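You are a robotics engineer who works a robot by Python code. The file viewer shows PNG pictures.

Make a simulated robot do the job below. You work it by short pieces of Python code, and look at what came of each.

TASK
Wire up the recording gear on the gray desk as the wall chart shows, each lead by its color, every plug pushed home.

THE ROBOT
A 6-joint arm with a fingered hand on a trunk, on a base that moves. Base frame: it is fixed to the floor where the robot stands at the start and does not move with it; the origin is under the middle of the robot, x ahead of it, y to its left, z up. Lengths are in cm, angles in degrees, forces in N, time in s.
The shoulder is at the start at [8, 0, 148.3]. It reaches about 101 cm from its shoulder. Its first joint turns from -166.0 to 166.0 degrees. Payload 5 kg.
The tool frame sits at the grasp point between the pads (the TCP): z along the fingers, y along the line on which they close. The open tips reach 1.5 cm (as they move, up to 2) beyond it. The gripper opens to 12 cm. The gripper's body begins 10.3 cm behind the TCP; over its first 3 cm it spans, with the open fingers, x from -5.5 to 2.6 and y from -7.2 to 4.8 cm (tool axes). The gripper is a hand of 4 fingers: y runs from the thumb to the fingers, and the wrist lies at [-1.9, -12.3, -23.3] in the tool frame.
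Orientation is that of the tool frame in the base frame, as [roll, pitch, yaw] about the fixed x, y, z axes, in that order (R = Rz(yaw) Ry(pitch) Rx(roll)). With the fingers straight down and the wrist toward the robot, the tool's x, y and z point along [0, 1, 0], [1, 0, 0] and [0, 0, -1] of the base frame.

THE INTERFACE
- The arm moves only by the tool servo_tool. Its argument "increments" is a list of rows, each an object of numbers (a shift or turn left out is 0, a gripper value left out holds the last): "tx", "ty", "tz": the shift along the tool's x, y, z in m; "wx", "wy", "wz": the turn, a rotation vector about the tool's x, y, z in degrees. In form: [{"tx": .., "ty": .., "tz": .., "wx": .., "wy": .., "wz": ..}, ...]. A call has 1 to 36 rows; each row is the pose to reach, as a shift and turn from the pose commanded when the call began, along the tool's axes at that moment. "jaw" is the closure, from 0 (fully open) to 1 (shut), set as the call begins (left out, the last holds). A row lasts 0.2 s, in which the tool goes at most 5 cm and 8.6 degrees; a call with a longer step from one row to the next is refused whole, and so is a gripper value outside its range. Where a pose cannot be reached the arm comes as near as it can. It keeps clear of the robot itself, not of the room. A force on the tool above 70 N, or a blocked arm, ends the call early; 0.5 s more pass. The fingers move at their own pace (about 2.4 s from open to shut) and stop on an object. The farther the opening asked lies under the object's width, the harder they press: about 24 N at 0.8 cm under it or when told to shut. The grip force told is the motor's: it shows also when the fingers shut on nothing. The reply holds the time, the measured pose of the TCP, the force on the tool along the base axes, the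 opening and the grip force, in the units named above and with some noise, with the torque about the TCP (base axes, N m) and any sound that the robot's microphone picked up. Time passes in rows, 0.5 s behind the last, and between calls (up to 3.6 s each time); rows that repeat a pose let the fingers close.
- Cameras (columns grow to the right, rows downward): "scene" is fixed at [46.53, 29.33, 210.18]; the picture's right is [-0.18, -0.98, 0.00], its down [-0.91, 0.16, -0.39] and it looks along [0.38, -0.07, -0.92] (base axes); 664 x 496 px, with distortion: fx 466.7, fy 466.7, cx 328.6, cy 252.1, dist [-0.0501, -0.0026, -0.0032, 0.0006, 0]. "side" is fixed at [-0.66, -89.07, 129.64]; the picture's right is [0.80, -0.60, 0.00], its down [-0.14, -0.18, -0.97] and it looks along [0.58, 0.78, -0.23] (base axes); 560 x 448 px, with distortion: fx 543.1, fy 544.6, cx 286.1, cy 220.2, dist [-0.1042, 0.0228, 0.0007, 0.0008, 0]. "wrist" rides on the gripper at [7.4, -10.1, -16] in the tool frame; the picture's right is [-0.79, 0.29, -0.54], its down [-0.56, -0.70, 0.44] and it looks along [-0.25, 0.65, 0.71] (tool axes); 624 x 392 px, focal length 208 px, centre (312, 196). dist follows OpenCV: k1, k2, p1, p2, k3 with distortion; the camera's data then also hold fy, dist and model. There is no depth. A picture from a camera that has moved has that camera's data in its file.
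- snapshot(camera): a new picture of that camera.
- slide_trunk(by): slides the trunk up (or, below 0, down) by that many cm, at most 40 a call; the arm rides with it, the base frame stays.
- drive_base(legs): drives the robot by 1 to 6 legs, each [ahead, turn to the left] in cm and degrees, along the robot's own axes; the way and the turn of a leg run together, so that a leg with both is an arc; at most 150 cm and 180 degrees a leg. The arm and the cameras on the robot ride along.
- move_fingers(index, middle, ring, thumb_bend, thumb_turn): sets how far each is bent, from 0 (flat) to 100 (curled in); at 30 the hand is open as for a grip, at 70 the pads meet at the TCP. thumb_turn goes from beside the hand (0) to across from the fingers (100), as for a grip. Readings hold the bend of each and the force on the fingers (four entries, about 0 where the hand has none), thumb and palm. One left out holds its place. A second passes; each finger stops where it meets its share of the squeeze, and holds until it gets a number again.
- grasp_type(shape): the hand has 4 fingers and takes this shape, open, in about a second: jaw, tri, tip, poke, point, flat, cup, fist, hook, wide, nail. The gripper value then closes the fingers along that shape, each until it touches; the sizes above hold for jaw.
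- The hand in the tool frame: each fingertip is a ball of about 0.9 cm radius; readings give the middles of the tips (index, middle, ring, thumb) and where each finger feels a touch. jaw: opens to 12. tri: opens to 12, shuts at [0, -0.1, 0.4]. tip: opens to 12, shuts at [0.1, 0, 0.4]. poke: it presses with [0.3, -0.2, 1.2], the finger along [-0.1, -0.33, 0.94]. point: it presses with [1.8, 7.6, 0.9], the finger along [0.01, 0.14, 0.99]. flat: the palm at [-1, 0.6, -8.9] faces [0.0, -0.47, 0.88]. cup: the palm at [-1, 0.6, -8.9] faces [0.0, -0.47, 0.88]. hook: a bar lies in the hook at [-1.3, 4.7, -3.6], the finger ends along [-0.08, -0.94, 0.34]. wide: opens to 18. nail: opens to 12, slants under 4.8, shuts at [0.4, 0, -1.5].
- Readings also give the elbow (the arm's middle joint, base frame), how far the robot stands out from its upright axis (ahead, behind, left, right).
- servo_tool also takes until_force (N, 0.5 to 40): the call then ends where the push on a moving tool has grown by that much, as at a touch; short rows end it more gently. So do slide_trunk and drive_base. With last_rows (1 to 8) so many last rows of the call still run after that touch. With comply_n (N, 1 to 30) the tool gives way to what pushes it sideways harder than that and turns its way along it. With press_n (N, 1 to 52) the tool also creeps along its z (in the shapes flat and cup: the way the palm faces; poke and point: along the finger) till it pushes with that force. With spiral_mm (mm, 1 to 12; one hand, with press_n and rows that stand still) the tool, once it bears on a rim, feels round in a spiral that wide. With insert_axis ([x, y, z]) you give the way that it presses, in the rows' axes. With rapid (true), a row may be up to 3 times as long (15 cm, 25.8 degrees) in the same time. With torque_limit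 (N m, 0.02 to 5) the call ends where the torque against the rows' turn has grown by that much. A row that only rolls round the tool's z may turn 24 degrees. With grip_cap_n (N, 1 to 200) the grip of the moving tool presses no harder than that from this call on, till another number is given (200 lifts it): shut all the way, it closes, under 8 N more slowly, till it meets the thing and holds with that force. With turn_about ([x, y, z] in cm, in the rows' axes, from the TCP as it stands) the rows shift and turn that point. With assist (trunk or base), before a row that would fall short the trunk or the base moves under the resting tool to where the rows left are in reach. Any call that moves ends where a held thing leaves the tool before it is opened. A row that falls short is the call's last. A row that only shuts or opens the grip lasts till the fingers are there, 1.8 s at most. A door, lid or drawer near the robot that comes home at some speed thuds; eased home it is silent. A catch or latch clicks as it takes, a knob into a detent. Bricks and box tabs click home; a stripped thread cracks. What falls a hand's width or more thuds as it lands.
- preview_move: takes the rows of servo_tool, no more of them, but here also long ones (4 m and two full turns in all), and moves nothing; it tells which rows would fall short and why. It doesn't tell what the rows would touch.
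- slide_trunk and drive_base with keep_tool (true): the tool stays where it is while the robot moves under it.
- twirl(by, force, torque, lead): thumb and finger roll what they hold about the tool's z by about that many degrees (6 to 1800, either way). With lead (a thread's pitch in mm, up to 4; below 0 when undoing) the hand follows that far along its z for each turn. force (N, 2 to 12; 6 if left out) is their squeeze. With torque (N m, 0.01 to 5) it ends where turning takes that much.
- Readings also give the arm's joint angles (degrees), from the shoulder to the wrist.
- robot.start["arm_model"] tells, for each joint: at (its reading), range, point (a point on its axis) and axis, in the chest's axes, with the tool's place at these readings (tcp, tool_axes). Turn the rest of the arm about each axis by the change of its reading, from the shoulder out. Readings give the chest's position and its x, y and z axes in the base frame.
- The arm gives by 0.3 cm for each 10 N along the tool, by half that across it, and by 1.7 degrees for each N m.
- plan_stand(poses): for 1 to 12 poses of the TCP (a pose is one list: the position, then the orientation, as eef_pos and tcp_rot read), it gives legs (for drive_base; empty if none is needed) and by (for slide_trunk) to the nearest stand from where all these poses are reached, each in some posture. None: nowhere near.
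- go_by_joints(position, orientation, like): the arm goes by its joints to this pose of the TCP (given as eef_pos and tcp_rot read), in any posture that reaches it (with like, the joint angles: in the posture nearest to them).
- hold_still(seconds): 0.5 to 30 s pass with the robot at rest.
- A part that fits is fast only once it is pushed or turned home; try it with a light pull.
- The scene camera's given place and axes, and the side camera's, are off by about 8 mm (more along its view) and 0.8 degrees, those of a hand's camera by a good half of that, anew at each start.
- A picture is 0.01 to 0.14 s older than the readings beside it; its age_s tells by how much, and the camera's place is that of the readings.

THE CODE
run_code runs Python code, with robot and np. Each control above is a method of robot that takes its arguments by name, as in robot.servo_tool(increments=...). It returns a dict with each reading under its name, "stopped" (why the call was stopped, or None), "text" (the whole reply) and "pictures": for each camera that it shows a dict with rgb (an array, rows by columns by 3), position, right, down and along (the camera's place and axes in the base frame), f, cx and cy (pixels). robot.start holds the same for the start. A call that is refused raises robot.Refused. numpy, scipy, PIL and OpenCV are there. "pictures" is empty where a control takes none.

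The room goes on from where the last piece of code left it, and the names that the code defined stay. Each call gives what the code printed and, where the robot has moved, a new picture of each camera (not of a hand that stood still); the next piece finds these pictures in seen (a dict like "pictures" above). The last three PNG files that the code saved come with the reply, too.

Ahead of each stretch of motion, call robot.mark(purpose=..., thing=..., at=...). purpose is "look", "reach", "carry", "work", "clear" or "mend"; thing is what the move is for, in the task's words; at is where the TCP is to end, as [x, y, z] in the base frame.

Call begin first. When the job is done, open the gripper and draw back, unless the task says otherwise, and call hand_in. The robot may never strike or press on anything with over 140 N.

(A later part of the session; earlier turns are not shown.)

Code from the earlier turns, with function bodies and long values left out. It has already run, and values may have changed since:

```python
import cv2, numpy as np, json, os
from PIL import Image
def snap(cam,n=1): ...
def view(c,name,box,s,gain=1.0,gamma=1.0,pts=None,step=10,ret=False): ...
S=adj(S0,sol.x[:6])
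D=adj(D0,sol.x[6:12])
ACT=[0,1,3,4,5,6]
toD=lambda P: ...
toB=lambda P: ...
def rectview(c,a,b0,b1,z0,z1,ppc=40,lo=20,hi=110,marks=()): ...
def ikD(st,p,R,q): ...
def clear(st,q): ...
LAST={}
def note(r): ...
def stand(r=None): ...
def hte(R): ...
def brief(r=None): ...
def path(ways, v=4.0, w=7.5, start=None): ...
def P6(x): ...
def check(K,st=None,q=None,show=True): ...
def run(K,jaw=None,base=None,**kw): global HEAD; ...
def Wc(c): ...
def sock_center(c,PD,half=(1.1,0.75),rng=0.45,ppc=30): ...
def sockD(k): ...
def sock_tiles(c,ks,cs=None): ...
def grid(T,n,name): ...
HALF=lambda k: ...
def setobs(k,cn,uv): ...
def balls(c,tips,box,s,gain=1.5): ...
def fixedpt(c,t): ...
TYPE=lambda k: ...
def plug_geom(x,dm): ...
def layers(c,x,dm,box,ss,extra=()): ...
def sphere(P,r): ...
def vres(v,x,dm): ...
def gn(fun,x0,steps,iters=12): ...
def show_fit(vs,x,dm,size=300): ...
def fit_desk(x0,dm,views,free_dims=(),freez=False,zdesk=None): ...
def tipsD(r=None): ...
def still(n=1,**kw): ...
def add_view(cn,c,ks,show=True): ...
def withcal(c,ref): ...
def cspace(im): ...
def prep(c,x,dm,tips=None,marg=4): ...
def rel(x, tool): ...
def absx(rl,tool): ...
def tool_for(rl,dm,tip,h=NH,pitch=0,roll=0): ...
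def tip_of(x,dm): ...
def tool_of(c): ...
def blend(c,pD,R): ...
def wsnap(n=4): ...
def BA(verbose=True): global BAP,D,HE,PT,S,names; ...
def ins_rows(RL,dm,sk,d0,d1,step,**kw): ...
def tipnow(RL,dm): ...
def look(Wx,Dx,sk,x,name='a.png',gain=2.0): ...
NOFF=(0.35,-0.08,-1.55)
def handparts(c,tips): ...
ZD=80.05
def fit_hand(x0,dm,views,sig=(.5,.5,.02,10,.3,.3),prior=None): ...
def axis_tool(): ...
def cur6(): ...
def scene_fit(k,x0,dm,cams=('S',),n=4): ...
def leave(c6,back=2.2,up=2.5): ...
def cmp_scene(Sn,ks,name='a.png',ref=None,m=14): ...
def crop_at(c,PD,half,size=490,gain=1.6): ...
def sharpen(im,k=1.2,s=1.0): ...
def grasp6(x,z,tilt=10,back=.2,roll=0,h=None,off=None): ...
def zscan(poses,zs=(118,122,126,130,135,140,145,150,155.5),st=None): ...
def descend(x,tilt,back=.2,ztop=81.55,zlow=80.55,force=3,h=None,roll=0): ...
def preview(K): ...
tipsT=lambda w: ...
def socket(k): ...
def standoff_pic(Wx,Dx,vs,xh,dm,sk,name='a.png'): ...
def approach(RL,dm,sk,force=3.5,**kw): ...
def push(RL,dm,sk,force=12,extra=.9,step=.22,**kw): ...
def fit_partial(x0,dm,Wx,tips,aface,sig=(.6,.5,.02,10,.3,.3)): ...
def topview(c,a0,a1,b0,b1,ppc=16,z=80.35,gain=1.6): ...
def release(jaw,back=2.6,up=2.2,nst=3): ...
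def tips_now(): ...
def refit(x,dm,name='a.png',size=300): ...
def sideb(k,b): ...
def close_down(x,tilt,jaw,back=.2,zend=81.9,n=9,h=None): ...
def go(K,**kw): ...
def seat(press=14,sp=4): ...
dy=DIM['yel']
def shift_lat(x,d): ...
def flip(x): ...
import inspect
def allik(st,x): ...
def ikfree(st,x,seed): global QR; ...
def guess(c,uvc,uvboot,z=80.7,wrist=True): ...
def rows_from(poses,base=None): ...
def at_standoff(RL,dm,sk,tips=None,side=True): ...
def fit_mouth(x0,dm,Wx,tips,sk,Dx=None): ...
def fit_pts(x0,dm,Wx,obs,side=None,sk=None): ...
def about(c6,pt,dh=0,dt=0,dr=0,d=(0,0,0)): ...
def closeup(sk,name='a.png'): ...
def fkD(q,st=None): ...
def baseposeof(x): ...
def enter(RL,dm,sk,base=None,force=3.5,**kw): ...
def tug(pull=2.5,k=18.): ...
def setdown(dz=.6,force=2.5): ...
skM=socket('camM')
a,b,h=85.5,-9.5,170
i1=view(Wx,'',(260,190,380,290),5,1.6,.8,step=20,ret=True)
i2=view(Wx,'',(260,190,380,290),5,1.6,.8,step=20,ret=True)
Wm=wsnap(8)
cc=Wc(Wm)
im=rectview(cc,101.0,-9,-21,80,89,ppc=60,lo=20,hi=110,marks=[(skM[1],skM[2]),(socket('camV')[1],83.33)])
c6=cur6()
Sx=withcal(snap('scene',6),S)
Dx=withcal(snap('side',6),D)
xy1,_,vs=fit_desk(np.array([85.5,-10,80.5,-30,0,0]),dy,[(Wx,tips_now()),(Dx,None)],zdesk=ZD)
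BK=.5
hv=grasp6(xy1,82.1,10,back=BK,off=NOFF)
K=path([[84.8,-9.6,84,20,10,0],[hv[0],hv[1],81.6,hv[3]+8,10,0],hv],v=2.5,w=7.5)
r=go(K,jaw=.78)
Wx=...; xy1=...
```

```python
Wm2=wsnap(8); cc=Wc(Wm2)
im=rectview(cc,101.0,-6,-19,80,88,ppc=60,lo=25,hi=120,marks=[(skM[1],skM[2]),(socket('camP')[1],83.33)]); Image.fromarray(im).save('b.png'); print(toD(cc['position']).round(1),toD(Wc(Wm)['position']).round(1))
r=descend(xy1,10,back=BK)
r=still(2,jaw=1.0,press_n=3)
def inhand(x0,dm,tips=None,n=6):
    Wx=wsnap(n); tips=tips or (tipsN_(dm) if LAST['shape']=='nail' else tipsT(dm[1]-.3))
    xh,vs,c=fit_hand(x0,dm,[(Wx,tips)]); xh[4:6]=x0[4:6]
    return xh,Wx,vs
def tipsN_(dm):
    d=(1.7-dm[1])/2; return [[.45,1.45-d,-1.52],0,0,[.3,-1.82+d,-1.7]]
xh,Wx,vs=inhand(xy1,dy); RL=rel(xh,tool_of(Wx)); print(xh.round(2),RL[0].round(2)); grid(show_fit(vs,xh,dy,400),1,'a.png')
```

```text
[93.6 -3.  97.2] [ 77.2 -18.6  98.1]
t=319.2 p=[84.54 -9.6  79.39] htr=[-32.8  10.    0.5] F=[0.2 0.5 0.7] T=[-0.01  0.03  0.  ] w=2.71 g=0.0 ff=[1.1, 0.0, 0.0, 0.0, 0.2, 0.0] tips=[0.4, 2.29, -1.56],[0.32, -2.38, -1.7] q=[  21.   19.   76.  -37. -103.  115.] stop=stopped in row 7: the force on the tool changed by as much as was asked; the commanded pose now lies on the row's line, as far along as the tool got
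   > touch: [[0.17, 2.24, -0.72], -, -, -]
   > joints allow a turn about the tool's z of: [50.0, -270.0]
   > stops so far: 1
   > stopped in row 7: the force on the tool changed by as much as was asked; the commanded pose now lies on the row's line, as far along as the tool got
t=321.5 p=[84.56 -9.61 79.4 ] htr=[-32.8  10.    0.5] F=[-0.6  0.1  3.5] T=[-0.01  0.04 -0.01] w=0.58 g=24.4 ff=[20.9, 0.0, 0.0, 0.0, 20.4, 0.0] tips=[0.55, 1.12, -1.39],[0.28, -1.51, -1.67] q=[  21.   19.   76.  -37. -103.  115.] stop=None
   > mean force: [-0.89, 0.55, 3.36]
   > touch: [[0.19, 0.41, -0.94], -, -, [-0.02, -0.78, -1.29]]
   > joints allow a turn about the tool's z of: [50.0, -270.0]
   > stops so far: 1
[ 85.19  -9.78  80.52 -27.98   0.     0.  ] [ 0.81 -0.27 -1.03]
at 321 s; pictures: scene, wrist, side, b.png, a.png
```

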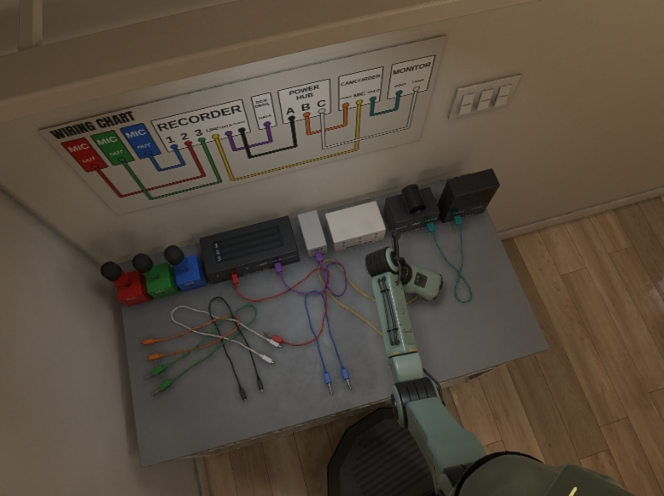

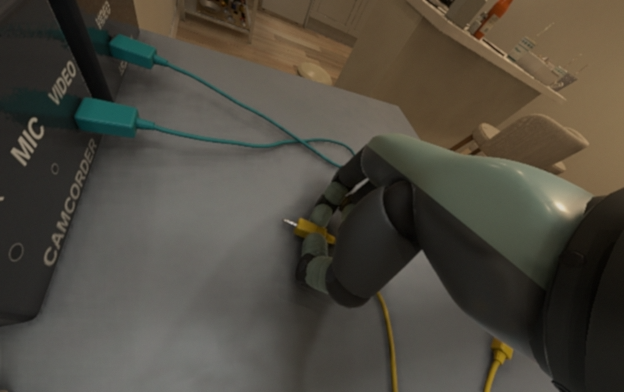

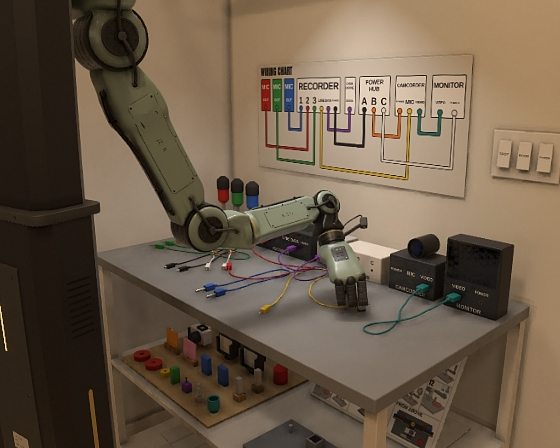

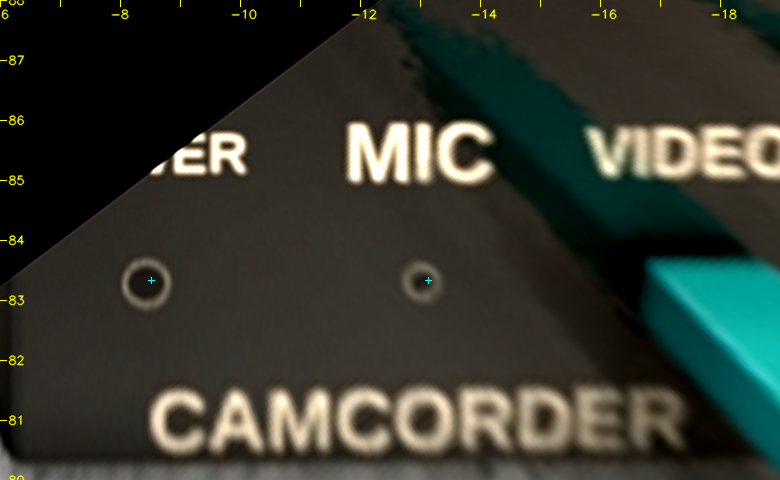

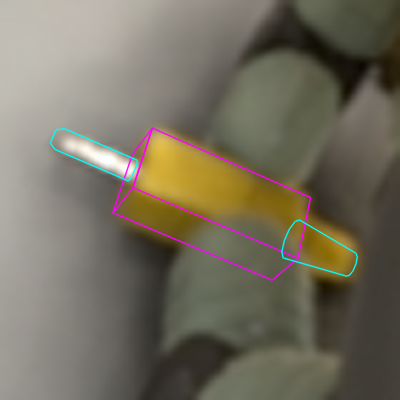

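```python
skM=np.array([101.0,-13.1,83.35]); skCP=np.array([100.99,-8.52,83.33])
RO=-12
so=tool_for(RL,dy,skM+[-3,0,0],roll=RO); c6=cur6(); print(so.round(1))
K=path([c6+[.3,-.1,1.6,2,0,0],[90.5,-12.3,82.6,-14,10,-8],so],v=2.2,w=6)
robot.mark(purpose='carry',thing='yellow plug to camcorder MIC',at=toB(so[:3]).round(1).tolist())
r=go(K)
def at_standoff(RL,dm,sk,side=True):
    Wx=wsnap(8); x0=absx(RL,tool_of(Wx)); tips=tipsN_(dm) if LAST['shape']=='nail' else tipsT(dm[1]-.3)
    xh,vs,c=fit_hand(x0,dm,[(Wx,tips)]); xh[4:6]=x0[4:6]; print('plug',xh.round(2),'tip-sk',(tip_of(xh,dm)-sk).round(2),'rel',rel(xh,tool_of(Wx))[0].round(2))
    x2,vs2,c2=fit_hand(xh,dm,[(Wx,tips)],sig=(.5,.5,.02,10,8,.3)); print('free pitch',x2.round(2),'tip-sk',(tip_of(x2,dm)-sk).round(2),round(c),round(c2))
    standoff_pic(Wx,snap('side',8) if side else None,vs,xh,dm,sk)
    return xh,Wx
xh,Wx=at_standoff(RL,dy,skM)
```

```text
[ 94.6 -13.6  82.3  -4.5  11.2 -11.5]
rows 8 maxerr 0.0 margins [143.  85.  65. 115.  11.  59.] clear 4.8 qend [ 21.  25.  67. -49. -82.  95.]
t=323.6 p=[ 94.62 -13.62  82.12] htr=[ -4.5  10.9 -11.5] F=[-0.1  0.8 -0.4] T=[ 0.01 -0.05  0.06] w=0.53 g=23.7 ff=[19.3, 0.0, 0.1, 0.0, 19.4, 0.0] tips=[0.55, 1.12, -1.39],[0.28, -1.51, -1.67] q=[ 21.  25.  67. -49. -82.  95.] stop=None
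   > touch: [[0.26, 0.46, -1.01], -, -, [0.16, -0.87, -1.08]]
   > joints allow a turn about the tool's z of: [60.0, -210.0]
   > stops so far: 1
plug [ 95.22 -13.19  83.15   0.61  -0.22 -12.17] tip-sk [-3.02 -0.06 -0.21] rel [ 0.83 -0.3  -1.02]
free pitch [ 95.28 -13.19  83.15   5.6    5.67 -12.21] tip-sk [-2.99  0.18  0.08] 1382 1288
at 324 s; pictures: scene, wrist, side, a.png
```

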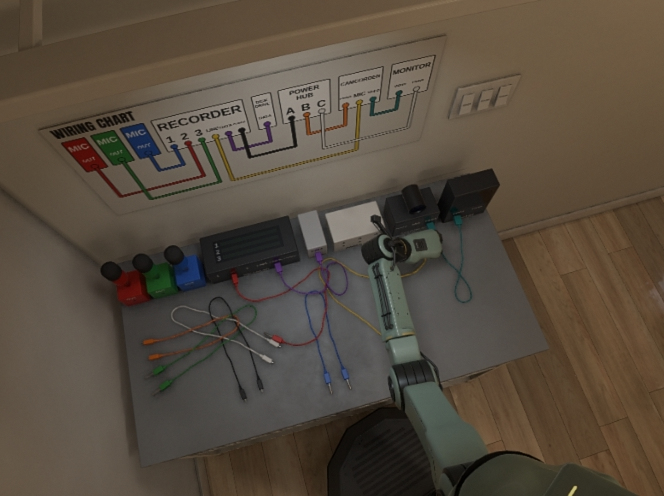

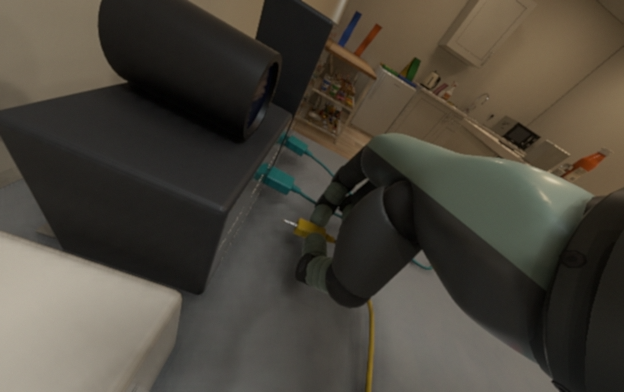

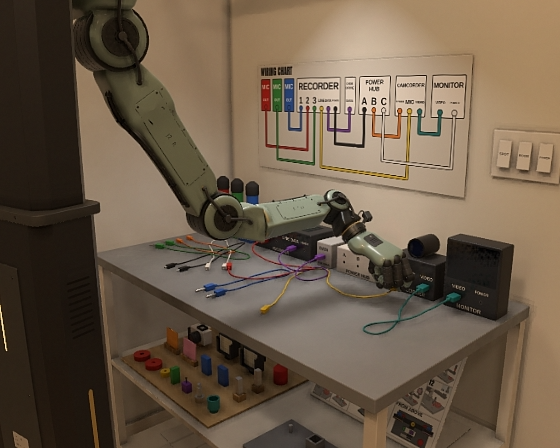

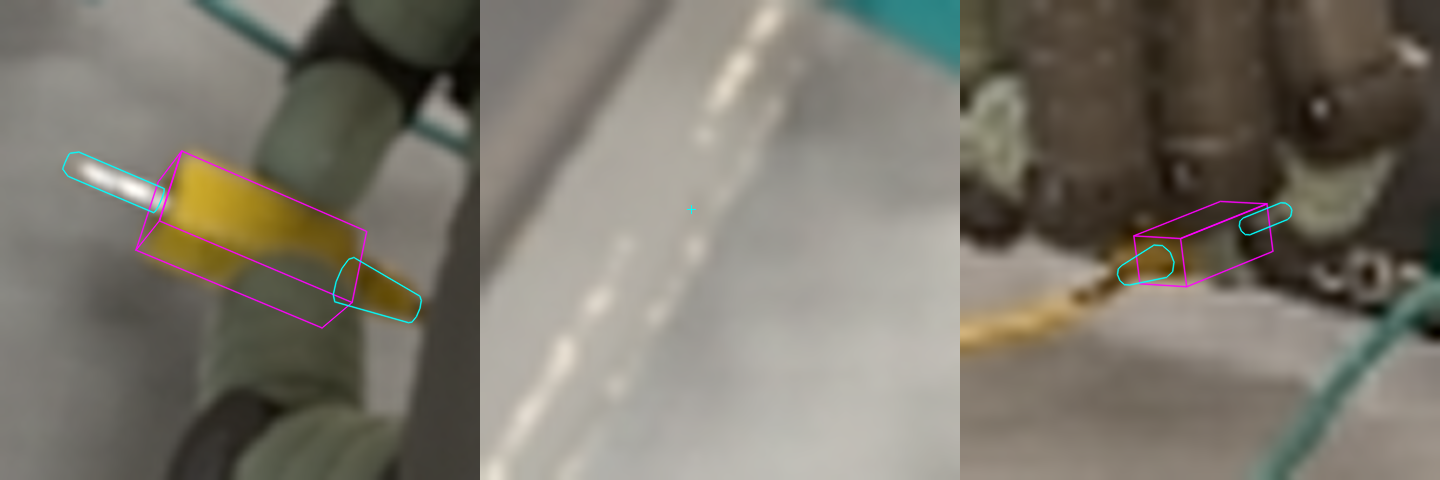

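```python
RL=rel(xh,tool_of(Wx))
robot.mark(purpose='work',thing='yellow plug into camcorder MIC',at=toB(tool_for(RL,dy,skM+[1.35,0,0],roll=RO)[:3]).round(1).tolist())
r=enter(RL,dy,skM,tool_of(Wx),roll=RO)
Wx=closeup(skM)
```

```text
rows 17 maxerr 0.0 margins [143.  90.  51. 114.  34.  72.] clear 4.4 qend [ 21.  34.  53. -50. -79. 100.]
t=326.3 p=[ 97.55 -13.48  82.16] htr=[ -5.   11.2 -11. ] F=[-1.6  0.6  0.4] T=[0.04 0.02 0.01] w=0.52 g=23.5 ff=[20.7, 0.1, 0.0, 0.1, 20.6, 0.0] tips=[0.62, 1.07, -1.35],[0.41, -1.49, -1.67] q=[ 21.  30.  58. -49. -80.  98.] stop=stopped in row 10: the force on the tool changed by as much as was asked; the commanded pose now lies on the row's line, as far along as the tool got
   > touch: [[0.2, 0.37, -0.99], -, -, [0.11, -0.81, -1.08]]
   > joints allow a turn about the tool's z of: [40.0, -190.0]
   > stops so far: 1
   > stopped in row 10: the force on the tool changed by as much as was asked; the commanded pose now lies on the row's line, as far along as the tool got
tip-sk [-0.03  0.08 -0.11]
at 326 s; pictures: scene, wrist, side, a.png
```

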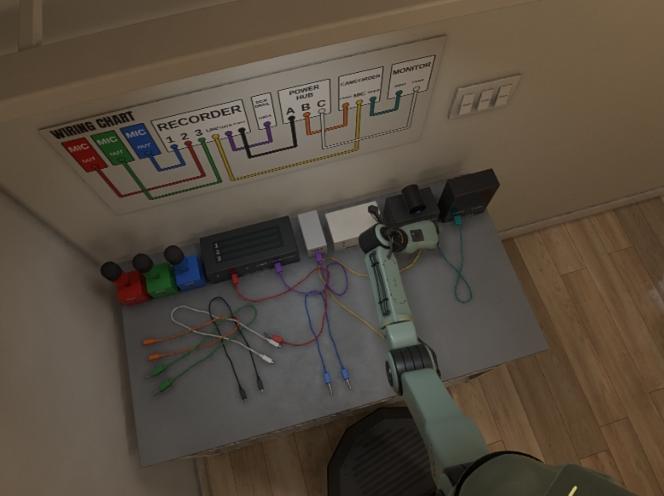

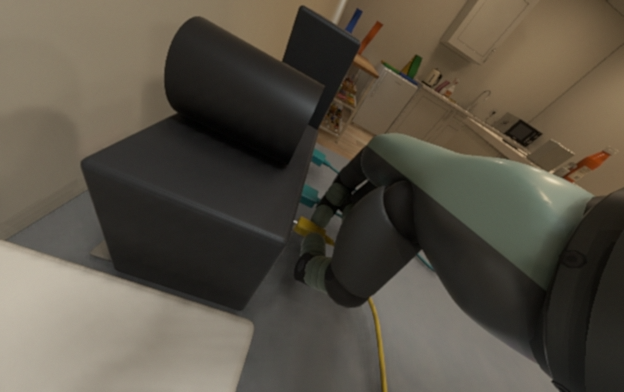

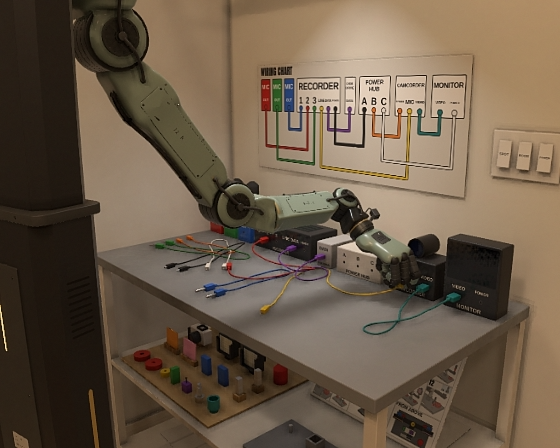

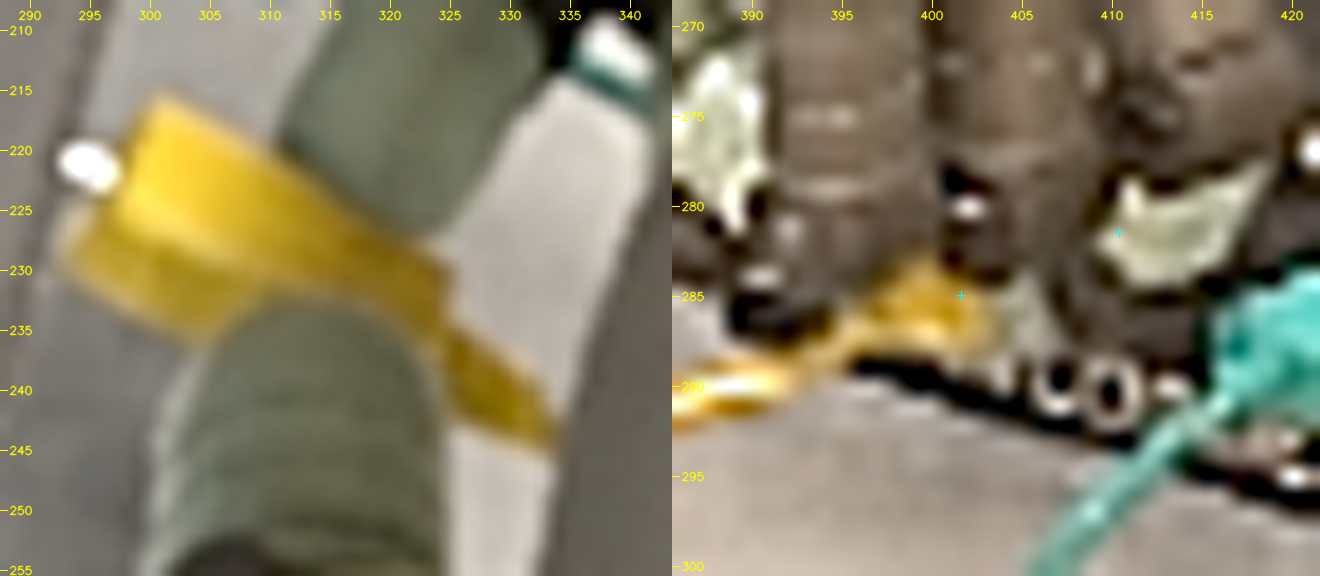

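```python
ok=seat(press=6,sp=3); print(ok,'tip-sk',(tipnow(RL,dy)-skM).round(2))
Wx=closeup(skM)
x,vs,d=fit_partial(absx(RL,tool_of(Wx)),dy,Wx,tipsN_(dy),skM[0]-.9); print(x.round(2),'tip-sk',(tip_of(x,dy)-skM).round(2),rel(x,tool_of(Wx))[0].round(2))
```

```text
t=331.2 p=[ 98.19 -13.37  81.95] htr=[ -4.9  12.2 -11.2] F=[-1.2  1.2  0.3] T=[-0.   -0.02  0.04] w=0.53 g=23.7 ff=[20.5, 0.0, 0.0, 0.0, 21.3, 0.1] tips=[0.47, 0.97, -1.49],[0.37, -1.47, -1.75] q=[ 20.  31.  57. -49. -79.  99.] stop=stopped in row 3: it sank and bears again, or is held from two sides; the commanded pose is now the measured one
   > mean force: [-3.11, -0.2, 0.0]
   > touch: [[0.16, 0.35, -1.1], -, -, [0.31, -0.82, -1.3]]
   > joints allow a turn about the tool's z of: [30.0, -180.0]
   > the tool went since the first touch: [0.55, 0.12, -0.17]
   > stops so far: 1
   > stopped in row 3: it sank and bears again, or is held from two sides; the commanded pose is now the measured one
False tip-sk [ 0.59  0.22 -0.26]
[ 98.45 -12.94  83.09  -9.79   1.25 -11.86] tip-sk [ 0.17 -0.31 -0.2 ] [ 0.5  -0.24 -1.07]
at 331 s; pictures: scene, wrist, side, a.png
```

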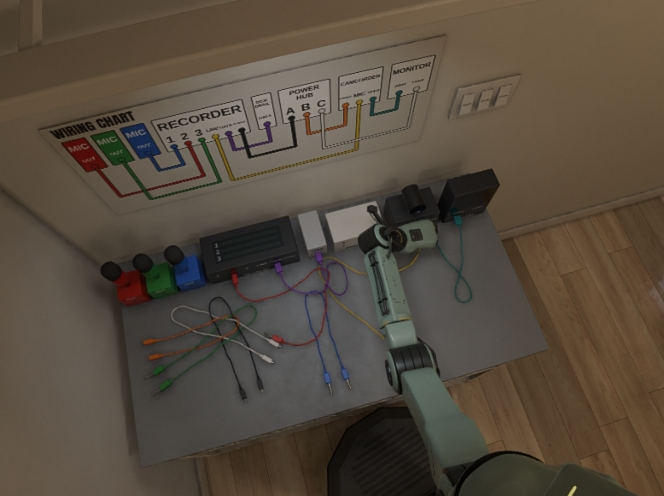

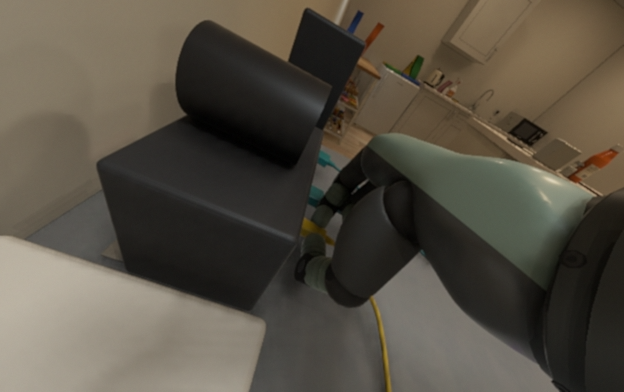

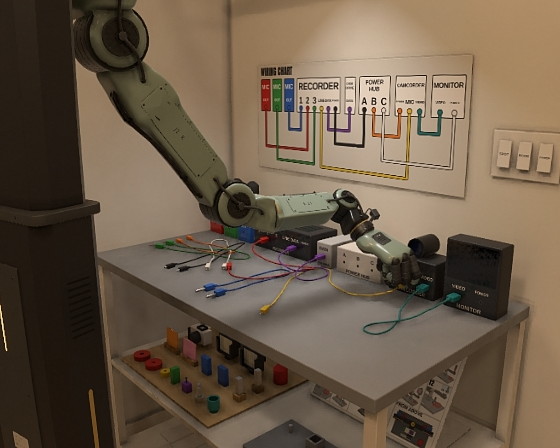

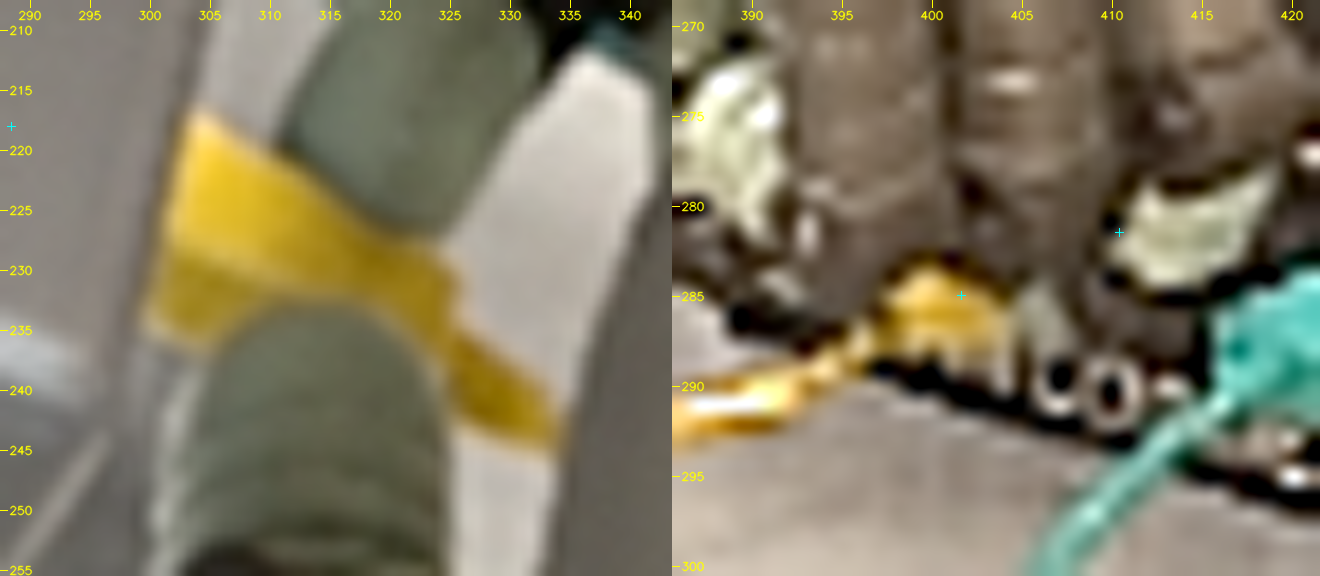

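```python
base=tool_of(Wx); c6=np.r_[base[0],hte(base[1])]; dep=(tip_of(absx(RL,base),dy)-skM)[0]
tg=tool_for(RL,dy,skM+[dep,-.03,0.02],roll=RO); print((tg-c6).round(2))
K=np.array([c6+(tg-c6)*f for f in (.5,1,1,1,1,1,1,1)])
r=run(K,base=base,press_n=11,insert_axis=axis_tool()); print('tip-sk',(tipnow(RL,dy)-skM).round(2))
Wx=closeup(skM)
```

```text
[-0.02 -0.23  0.29  0.02 -1.13 -0.25]
t=333.1 p=[ 98.64 -13.63  82.1 ] htr=[ -5.1  10.9 -11.8] F=[-10.6   1.2  -0.2] T=[-0.01 -0.1   0.02] w=0.53 g=24.1 ff=[22.2, 0.0, 0.0, 0.0, 22.5, 0.0] tips=[0.47, 0.97, -1.49],[0.18, -1.5, -1.69] q=[ 20.  33.  53. -50. -79. 100.] stop=None
   > mean force: [-7.79, 0.86, -0.15]
   > touch: [[0.15, 0.22, -0.96], -, -, [0.26, -0.8, -1.12]]
   > joints allow a turn about the tool's z of: [30.0, -180.0]
   > stops so far: 1
tip-sk [ 1.07 -0.07 -0.19]
at 333 s; pictures: scene, wrist, side, a.png
```

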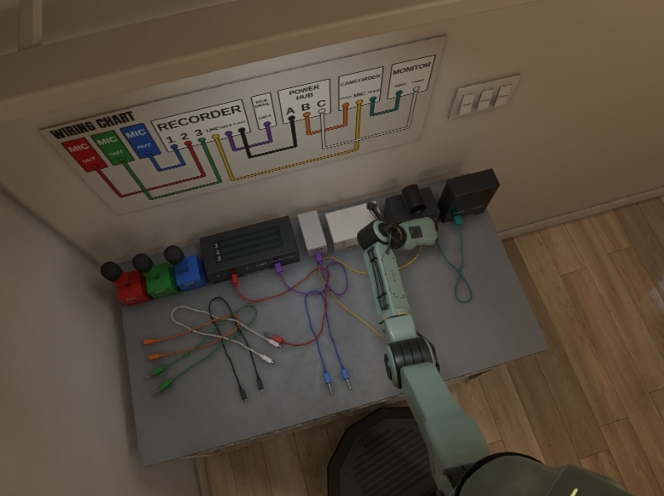

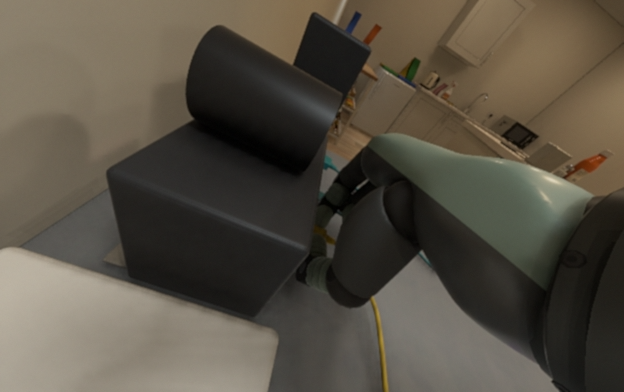

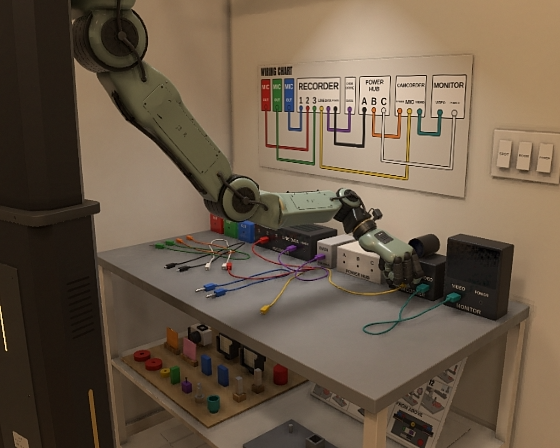

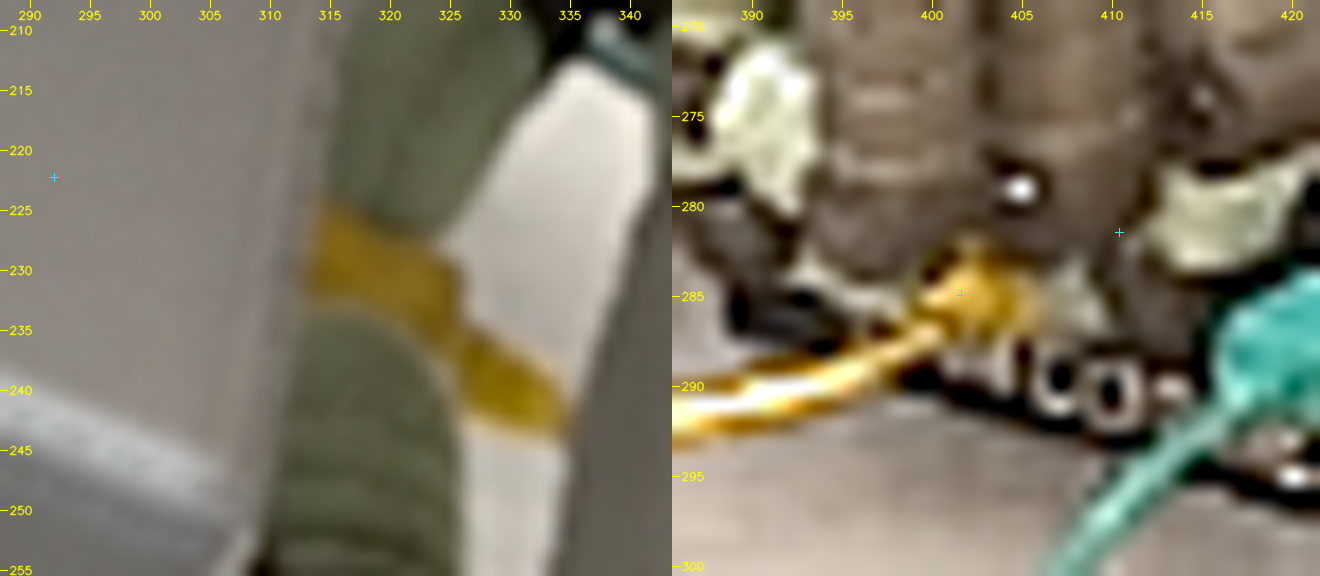

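```python
r=still(5,press_n=16,insert_axis=axis_tool()); print('tip-sk',(tipnow(RL,dy)-skM).round(2))
Wx=closeup(skM)
```

```text
t=334.4 p=[ 99.16 -13.66  82.25] htr=[ -5.1  10.9 -11.8] F=[-12.3   0.6   0.2] T=[-0.02 -0.13  0.04] w=0.6 g=23.7 ff=[20.9, 0.0, 0.1, 0.1, 21.1, 0.1] tips=[0.47, 0.97, -1.49],[0.18, -1.5, -1.69] q=[ 20.  34.  51. -50. -78. 101.] stop=None
   > mean force: [-10.25, 0.44, 0.76]
   > touch: [[0.32, 0.35, -1.28], -, -, [0.27, -0.79, -1.54]]
   > joints allow a turn about the tool's z of: [20.0, -170.0]
   > heard: snap
   > stops so far: 1
tip-sk [ 1.59 -0.09 -0.04]
at 334 s; pictures: scene, wrist, side, a.png
```

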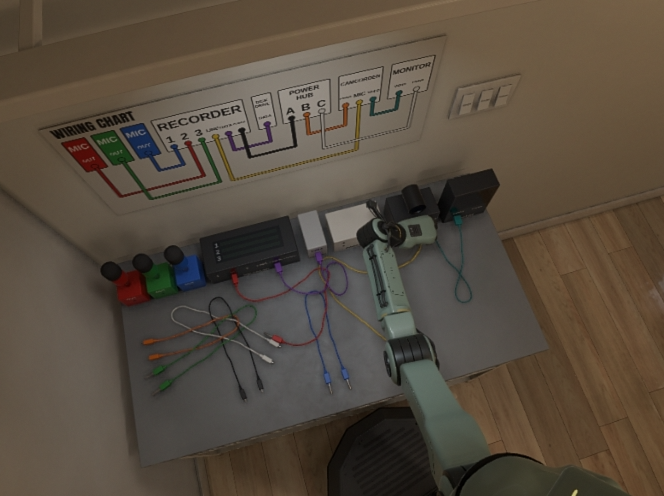

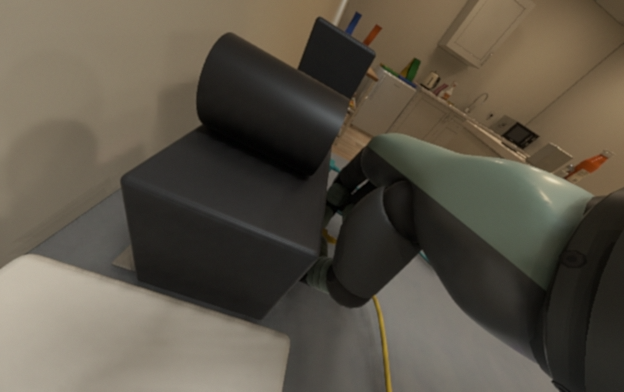

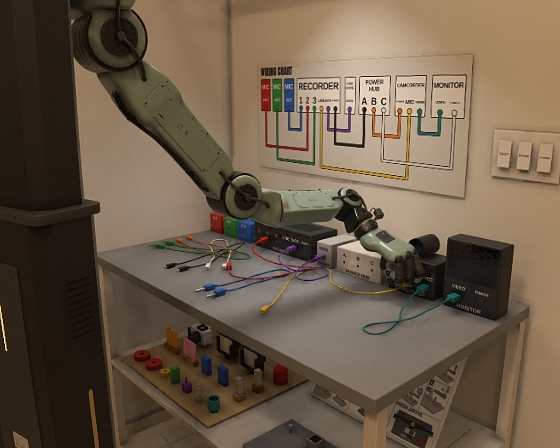

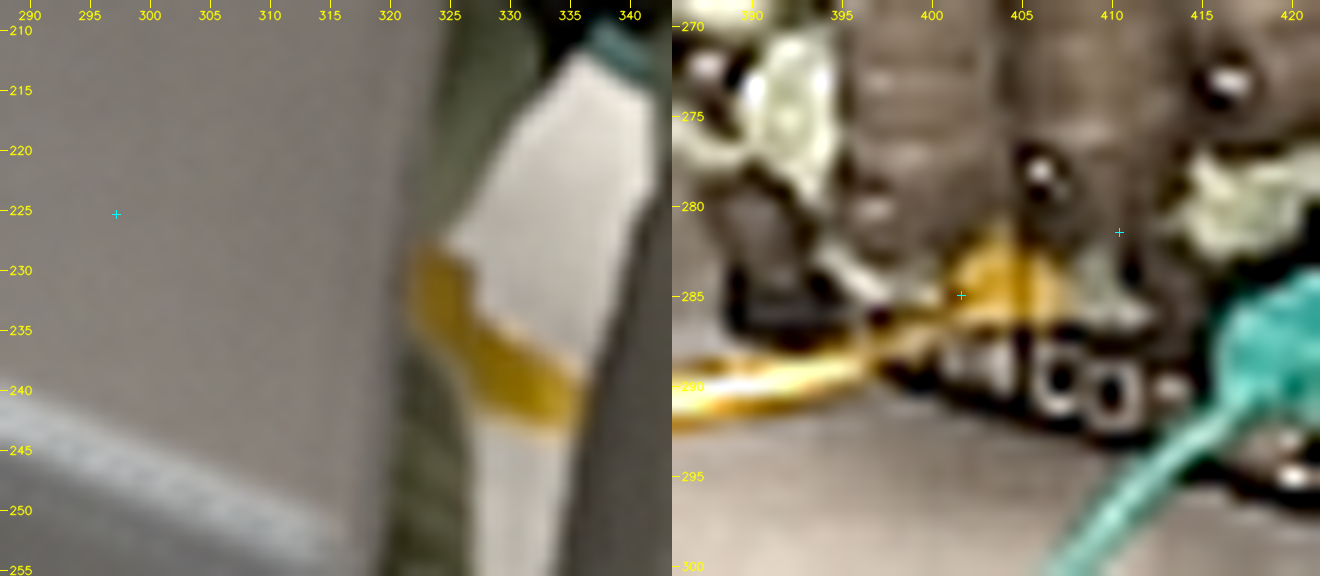

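```python
r=tug()
robot.mark(purpose='clear',thing='yellow plug at camcorder MIC',at=toB([93,-12.5,101]).round(1).tolist())
c6=cur6()
K=np.vstack([[c6]*2,path([c6+[-.9,.1,1.0,0,0,0],c6+[-5.5,.8,3.2,8,0,5]],v=2.0,w=7)]); check(K)
r=run(K,jaw=.82)
r=note(robot.slide_trunk(by=155.3-stand()[3])); brief(r); print(stand())
Sx=withcal(snap('scene',6),S); Dx=withcal(snap('side',6),D); Image.fromarray(topview(Sx,55,105,-30,55,ppc=14)).save('a.png')
xy2,_,vs=fit_desk(np.array([67.2,3.4,80.5,200,0,0]),dy,[(Sx,None),(Dx,None)],zdesk=ZD); print(xy2.round(2)); grid(show_fit(vs,xy2,dy),2,'b.png')
```

```text
t=335.3 p=[ 98.99 -13.54  82.24] htr=[ -4.9  11.1 -11.7] F=[0.3 1.2 0.6] T=[-0.02  0.03  0.08] w=0.59 g=24.4 ff=[20.2, 0.0, 0.0, 0.1, 22.0, 0.0] tips=[0.47, 0.97, -1.49],[0.31, -1.49, -1.69] q=[ 20.  33.  53. -50. -79. 100.] stop=None
   > touch: [[0.29, 0.36, -1.34], -, -, [0.32, -0.82, -1.47]]
   > joints allow a turn about the tool's z of: [30.0, -180.0]
   > stops so far: 1
rows 7 maxerr 0.0 margins [141.  86.  51. 114.  32.  72.] clear 4.5 qend [ 23.  20.  82. -41. -83.  81.]
t=338.0 p=[ 93.31 -12.73  85.53] htr=[ 2.9 10.9 -6.5] F=[0.5 0.6 0.3] T=[-0.02  0.01  0.02] w=2.27 g=0.2 ff=[0.1, 0.1, 0.1, 0.0, 0.0, 0.0] tips=[0.39, 2.14, -1.57],[0.31, -2.11, -1.67] q=[ 23.  20.  82. -41. -84.  80.] stop=None
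   > joints allow a turn about the tool's z of: [100.0, -240.0]
   > stops so far: 1
t=340.4 p=[ 93.41 -12.81 100.94] htr=[ 2.9 11.  -6.5] F=[ 0.4 -0.6  0. ] T=[ 0.03 -0.01 -0.01] w=2.27 g=0.0 ff=[0.1, 0.0, 0.0, 0.1, 0.0, 0.0] tips=[0.39, 2.14, -1.57],[0.31, -2.11, -1.67] q=[ 23.  20.  82. -41. -83.  80.] stop=None
   > stops so far: 1
(np.float64(27.29754181035636), np.float64(6.255638345672374), np.float64(15.731082363101189), np.float64(155.28))
[ 66.76   3.34  80.52 206.9    0.     0.  ]
at 340 s; pictures: scene, wrist, side, a.png, b.png
```

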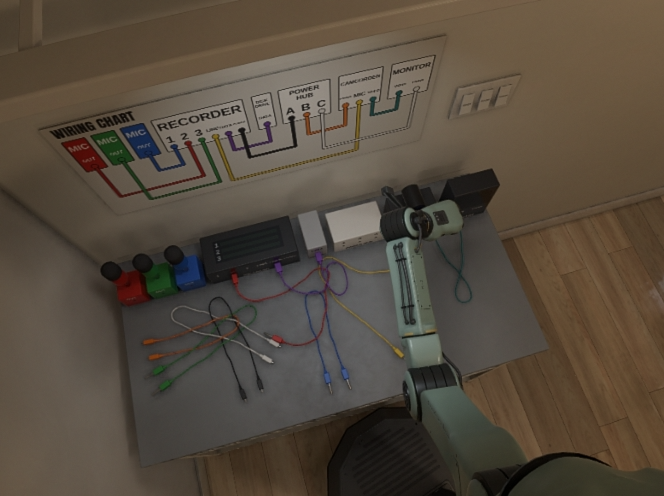

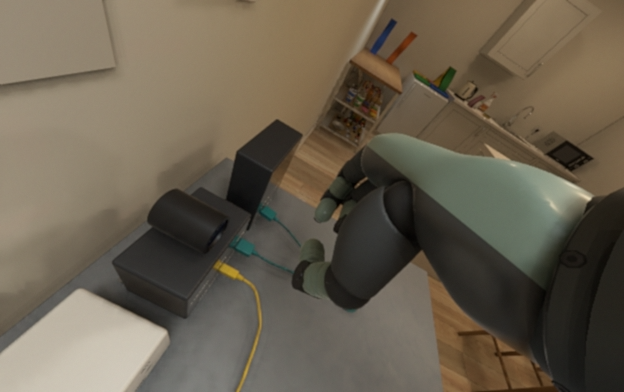

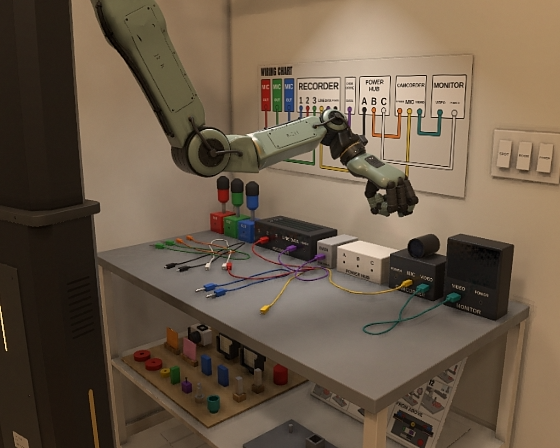

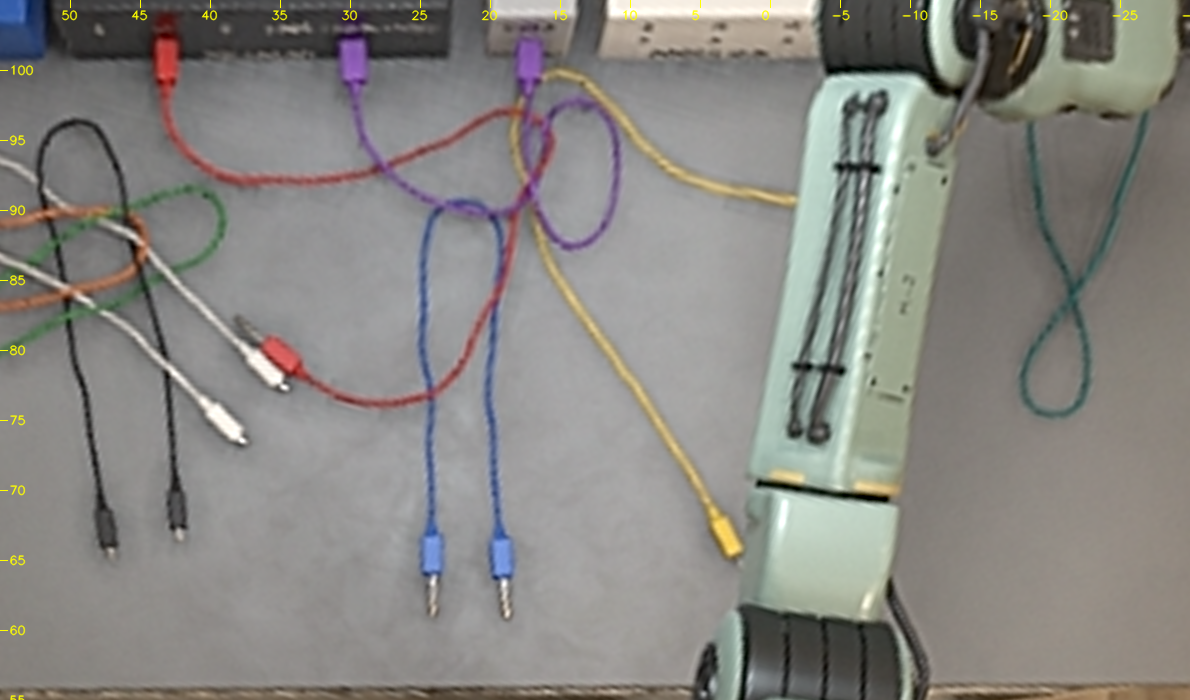

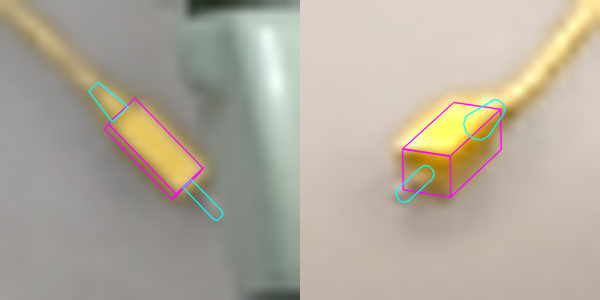

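```python
hv=grasp6(xy2,82.1,10,back=BK,off=NOFF)
K=path([[86,-6,95,50,10,0],[80,-1,89,110,10,0],[72.5,2.5,84,172,10,0],[hv[0]+1,hv[1],81.6,198,10,0],hv],v=4,w=8)
robot.mark(purpose='reach',thing='yellow lead plug',at=toB(hv[:3]).round(1).tolist())
def go(K,**kw):
    e,mg,cl,qs=check(K)
    idx=np.unique(np.linspace(0,len(K)-1,min(len(K),36)).round().astype(int))
    t=robot.preview_move(increments=rows_from([P6(x) for x in np.array(K)[idx]]))['text']
    if not t.startswith('every row') or cl<0 or qs[:,3].min()<21: print('NOT RUN:',round(qs[:,3].min()),t[:330]); return None
    return run(K,**kw)
r=go(K,jaw=.78)
if r: xy2,Wx=refit(xy2,dy)
```

```text
rows 27 maxerr 0.0 margins [119.  66.  48. 125.  10.  41.] clear 13.1 qend [  33.   14.   59.   21. -105. -131.]
t=346.3 p=[67.14  3.69 80.72] htr=[-1.529e+02  9.800e+00 -1.000e-01] F=[-0.4  0.4  0.4] T=[-0.03 -0.03 -0.03] w=2.65 g=0.2 ff=[0.0, 0.1, 0.0, 0.0, 0.0, 0.0] tips=[0.37, 2.21, -1.46],[0.3, -2.35, -1.69] q=[  32.   14.   60.   21. -106. -131.] stop=None
   > joints allow a turn about the tool's z of: [110.0, -50.0]
   > stops so far: 1
refit [ 66.72   3.31  80.52 207.18   0.     0.  ] moved [-0.04 -0.03  0.28]
at 346 s; pictures: scene, wrist, side, a.png
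```

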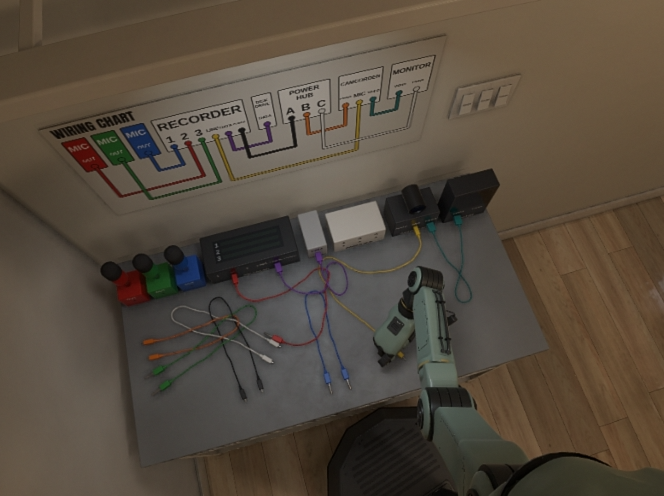

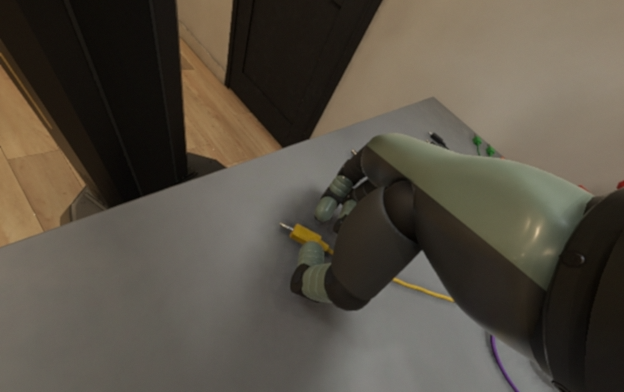

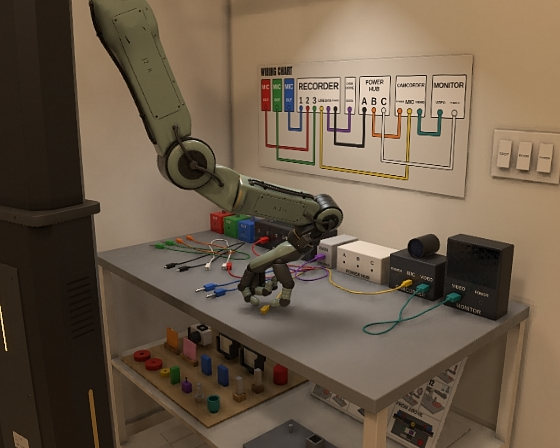

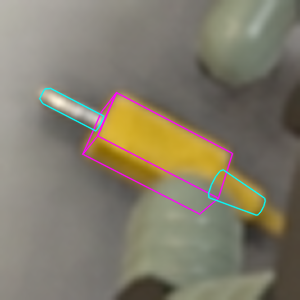

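```python
r=descend(xy2,10,back=BK)
r=still(2,jaw=1.0,press_n=3)
xh,Wx,vs=inhand(xy2,dy); RL=rel(xh,tool_of(Wx)); print(xh.round(2),RL[0].round(2)); grid(show_fit(vs,xh,dy,400),1,'a.png')
def simdrive(st,legs,n=6):
    a,b,h,z=st; out=[]
    for d,t in legs:
        for i in range(n*10):
            hh=np.radians(h+t/n/20); a+=d/n/10*np.cos(hh); b+=d/n/10*np.sin(hh); h+=t/n/10
            if i%10==9: out.append((a,b,h,z))
    return out
legs=[[-6.8,6],[0,68.3],[31,0],[1,-75],[5,0]]
hold=np.array([78,23,85,62,10,0.])
for z in (155.3,140):
    sts=simdrive((*stand()[:3],z),legs); q=np.array([0,0,0,100,0,-60,40.]); o=[]
    for s_ in sts:
        q,e=ikD(s_,*P6(hold),q); o.append(np.r_[s_[:3],q[ACT],e,clear(s_,q)])
    o=np.array(o); print(z); print(o[2::3].round(0))
stL=(*sts[-1][:3],140)
skL=socket('recL'); print(skL,stL)
zscan([('recL',tool_for(RL,dy,skL+[1.6,0,0],roll=-12)),('so',tool_for(RL,dy,skL+[-3,0,0],roll=-12))],zs=(132,135,138,141,144,147),st=stL)
```

```text
t=348.5 p=[67.03  3.74 79.33] htr=[-1.529e+02  1.020e+01  1.000e-01] F=[0.1 0.1 1.2] T=[-0.02  0.01 -0.01] w=2.71 g=0.1 ff=[0.5, 0.1, 0.1, 0.0, 0.5, 0.0] tips=[0.37, 2.21, -1.46],[0.3, -2.35, -1.69] q=[  32.   15.   56.   20. -103. -132.] stop=stopped in row 9: the force on the tool changed by as much as was asked; the commanded pose now lies on the row's line, as far along as the tool got
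   > touch: [[0.05, 1.99, -0.61], -, -, [-0.14, -1.57, -0.71]]
   > joints allow a turn about the tool's z of: [110.0, -50.0]
   > stops so far: 1
   > stopped in row 9: the force on the tool changed by as much as was asked; the commanded pose now lies on the row's line, as far along as the tool got
t=349.8 p=[67.13  3.53 79.18] htr=[-152.9   10.2    0.2] F=[0.5 0.1 1.9] T=[ 0.    0.   -0.01] w=0.86 g=24.2 ff=[11.5, 0.0, 0.1, 0.0, 10.7, 0.1] tips=[0.53, 1.06, -1.5],[0.26, -1.73, -1.86] q=[  32.   15.   56.   20. -103. -132.] stop=None
   > mean force: [0.21, -0.04, 3.08]
   > touch: [[0.21, 0.44, -1.14], -, -, [0.05, -0.76, -1.39]]
   > joints allow a turn about the tool's z of: [110.0, -50.0]
   > stops so far: 1
[ 66.64   2.98  80.53 215.27   0.     0.  ] [ 0.79 -0.34 -1.18]
155.3
[[ 24.   5.  19.  -7.  -1.  86. -28. -57.  67.   0.  18.]
 [ 21.   4.  22.  -3.   3.  81. -28. -56.  66.   0.  18.]
 [ 21.   4.  56.  38.   5.  78. -25. -53.  59.   0.  18.]
 [ 21.   4.  90.  75.  11.  70. -24. -50.  56.   0.  18.]
 [ 21.  20.  90.  95.   9.  73.  -8. -45.  30.   0.  18.]
 [ 21.  35.  90. 114.  16.  64.   8. -43.   3.   0.  18.]
 [ 21.  36.  53.  78.   8.  75.   9. -46.   2.   0.  18.]
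 [ 21.  36.  15.  37.   1.  84.   6. -47.   7.   0.  18.]
 [ 24.  36.  15.  40.  -2.  87.   8. -47.   3.   0.  18.]
 [ 26.  37.  15.  42.  -4.  89.  10. -48.  -0.   0.  18.]]
140
[[ 24.   5.  19.  -7.  -1. 112. -24. -81.  54.   0.  18.]
 [ 21.   4.  22.  -3.   4. 106. -24. -80.  54.   0.  18.]
 [ 21.   4.  56.  38.   6. 104. -20. -77.  48.   0.  18.]
 [ 21.   4.  90.  75.  11.  97. -19. -75.  46.   0.  18.]
 [ 21.  20.  90.  95.   9.  99.  -6. -71.  26.   0.  18.]
 [ 21.  35.  90. 114.  15.  92.   6. -69.   7.   0.  18.]
 [ 21.  36.  53.  78.   8. 101.   7. -71.   6.   0.  18.]
 [ 21.  36.  15.  37.   1. 109.   5. -72.   9.   0.  18.]
 [ 24.  36.  15.  40.  -1. 112.   6. -73.   7.   0.  18.]
 [ 26.  37.  15.  42.  -4. 115.   8. -73.   4.   0.  18.]]
[100.81673023  33.96515531  83.33      ] (np.float64(26.20871309847444), np.float64(37.110767982755135), np.float64(15.031082363101362), 140)
recL 132:16/3 135:20/3 138:24/3 141:25/3 144:5/3 147:--
so 132:12/4 135:15/4 138:18/4 141:22/4 144:26/4 147:26/4
at 350 s; pictures: scene, wrist, side, a.png
```

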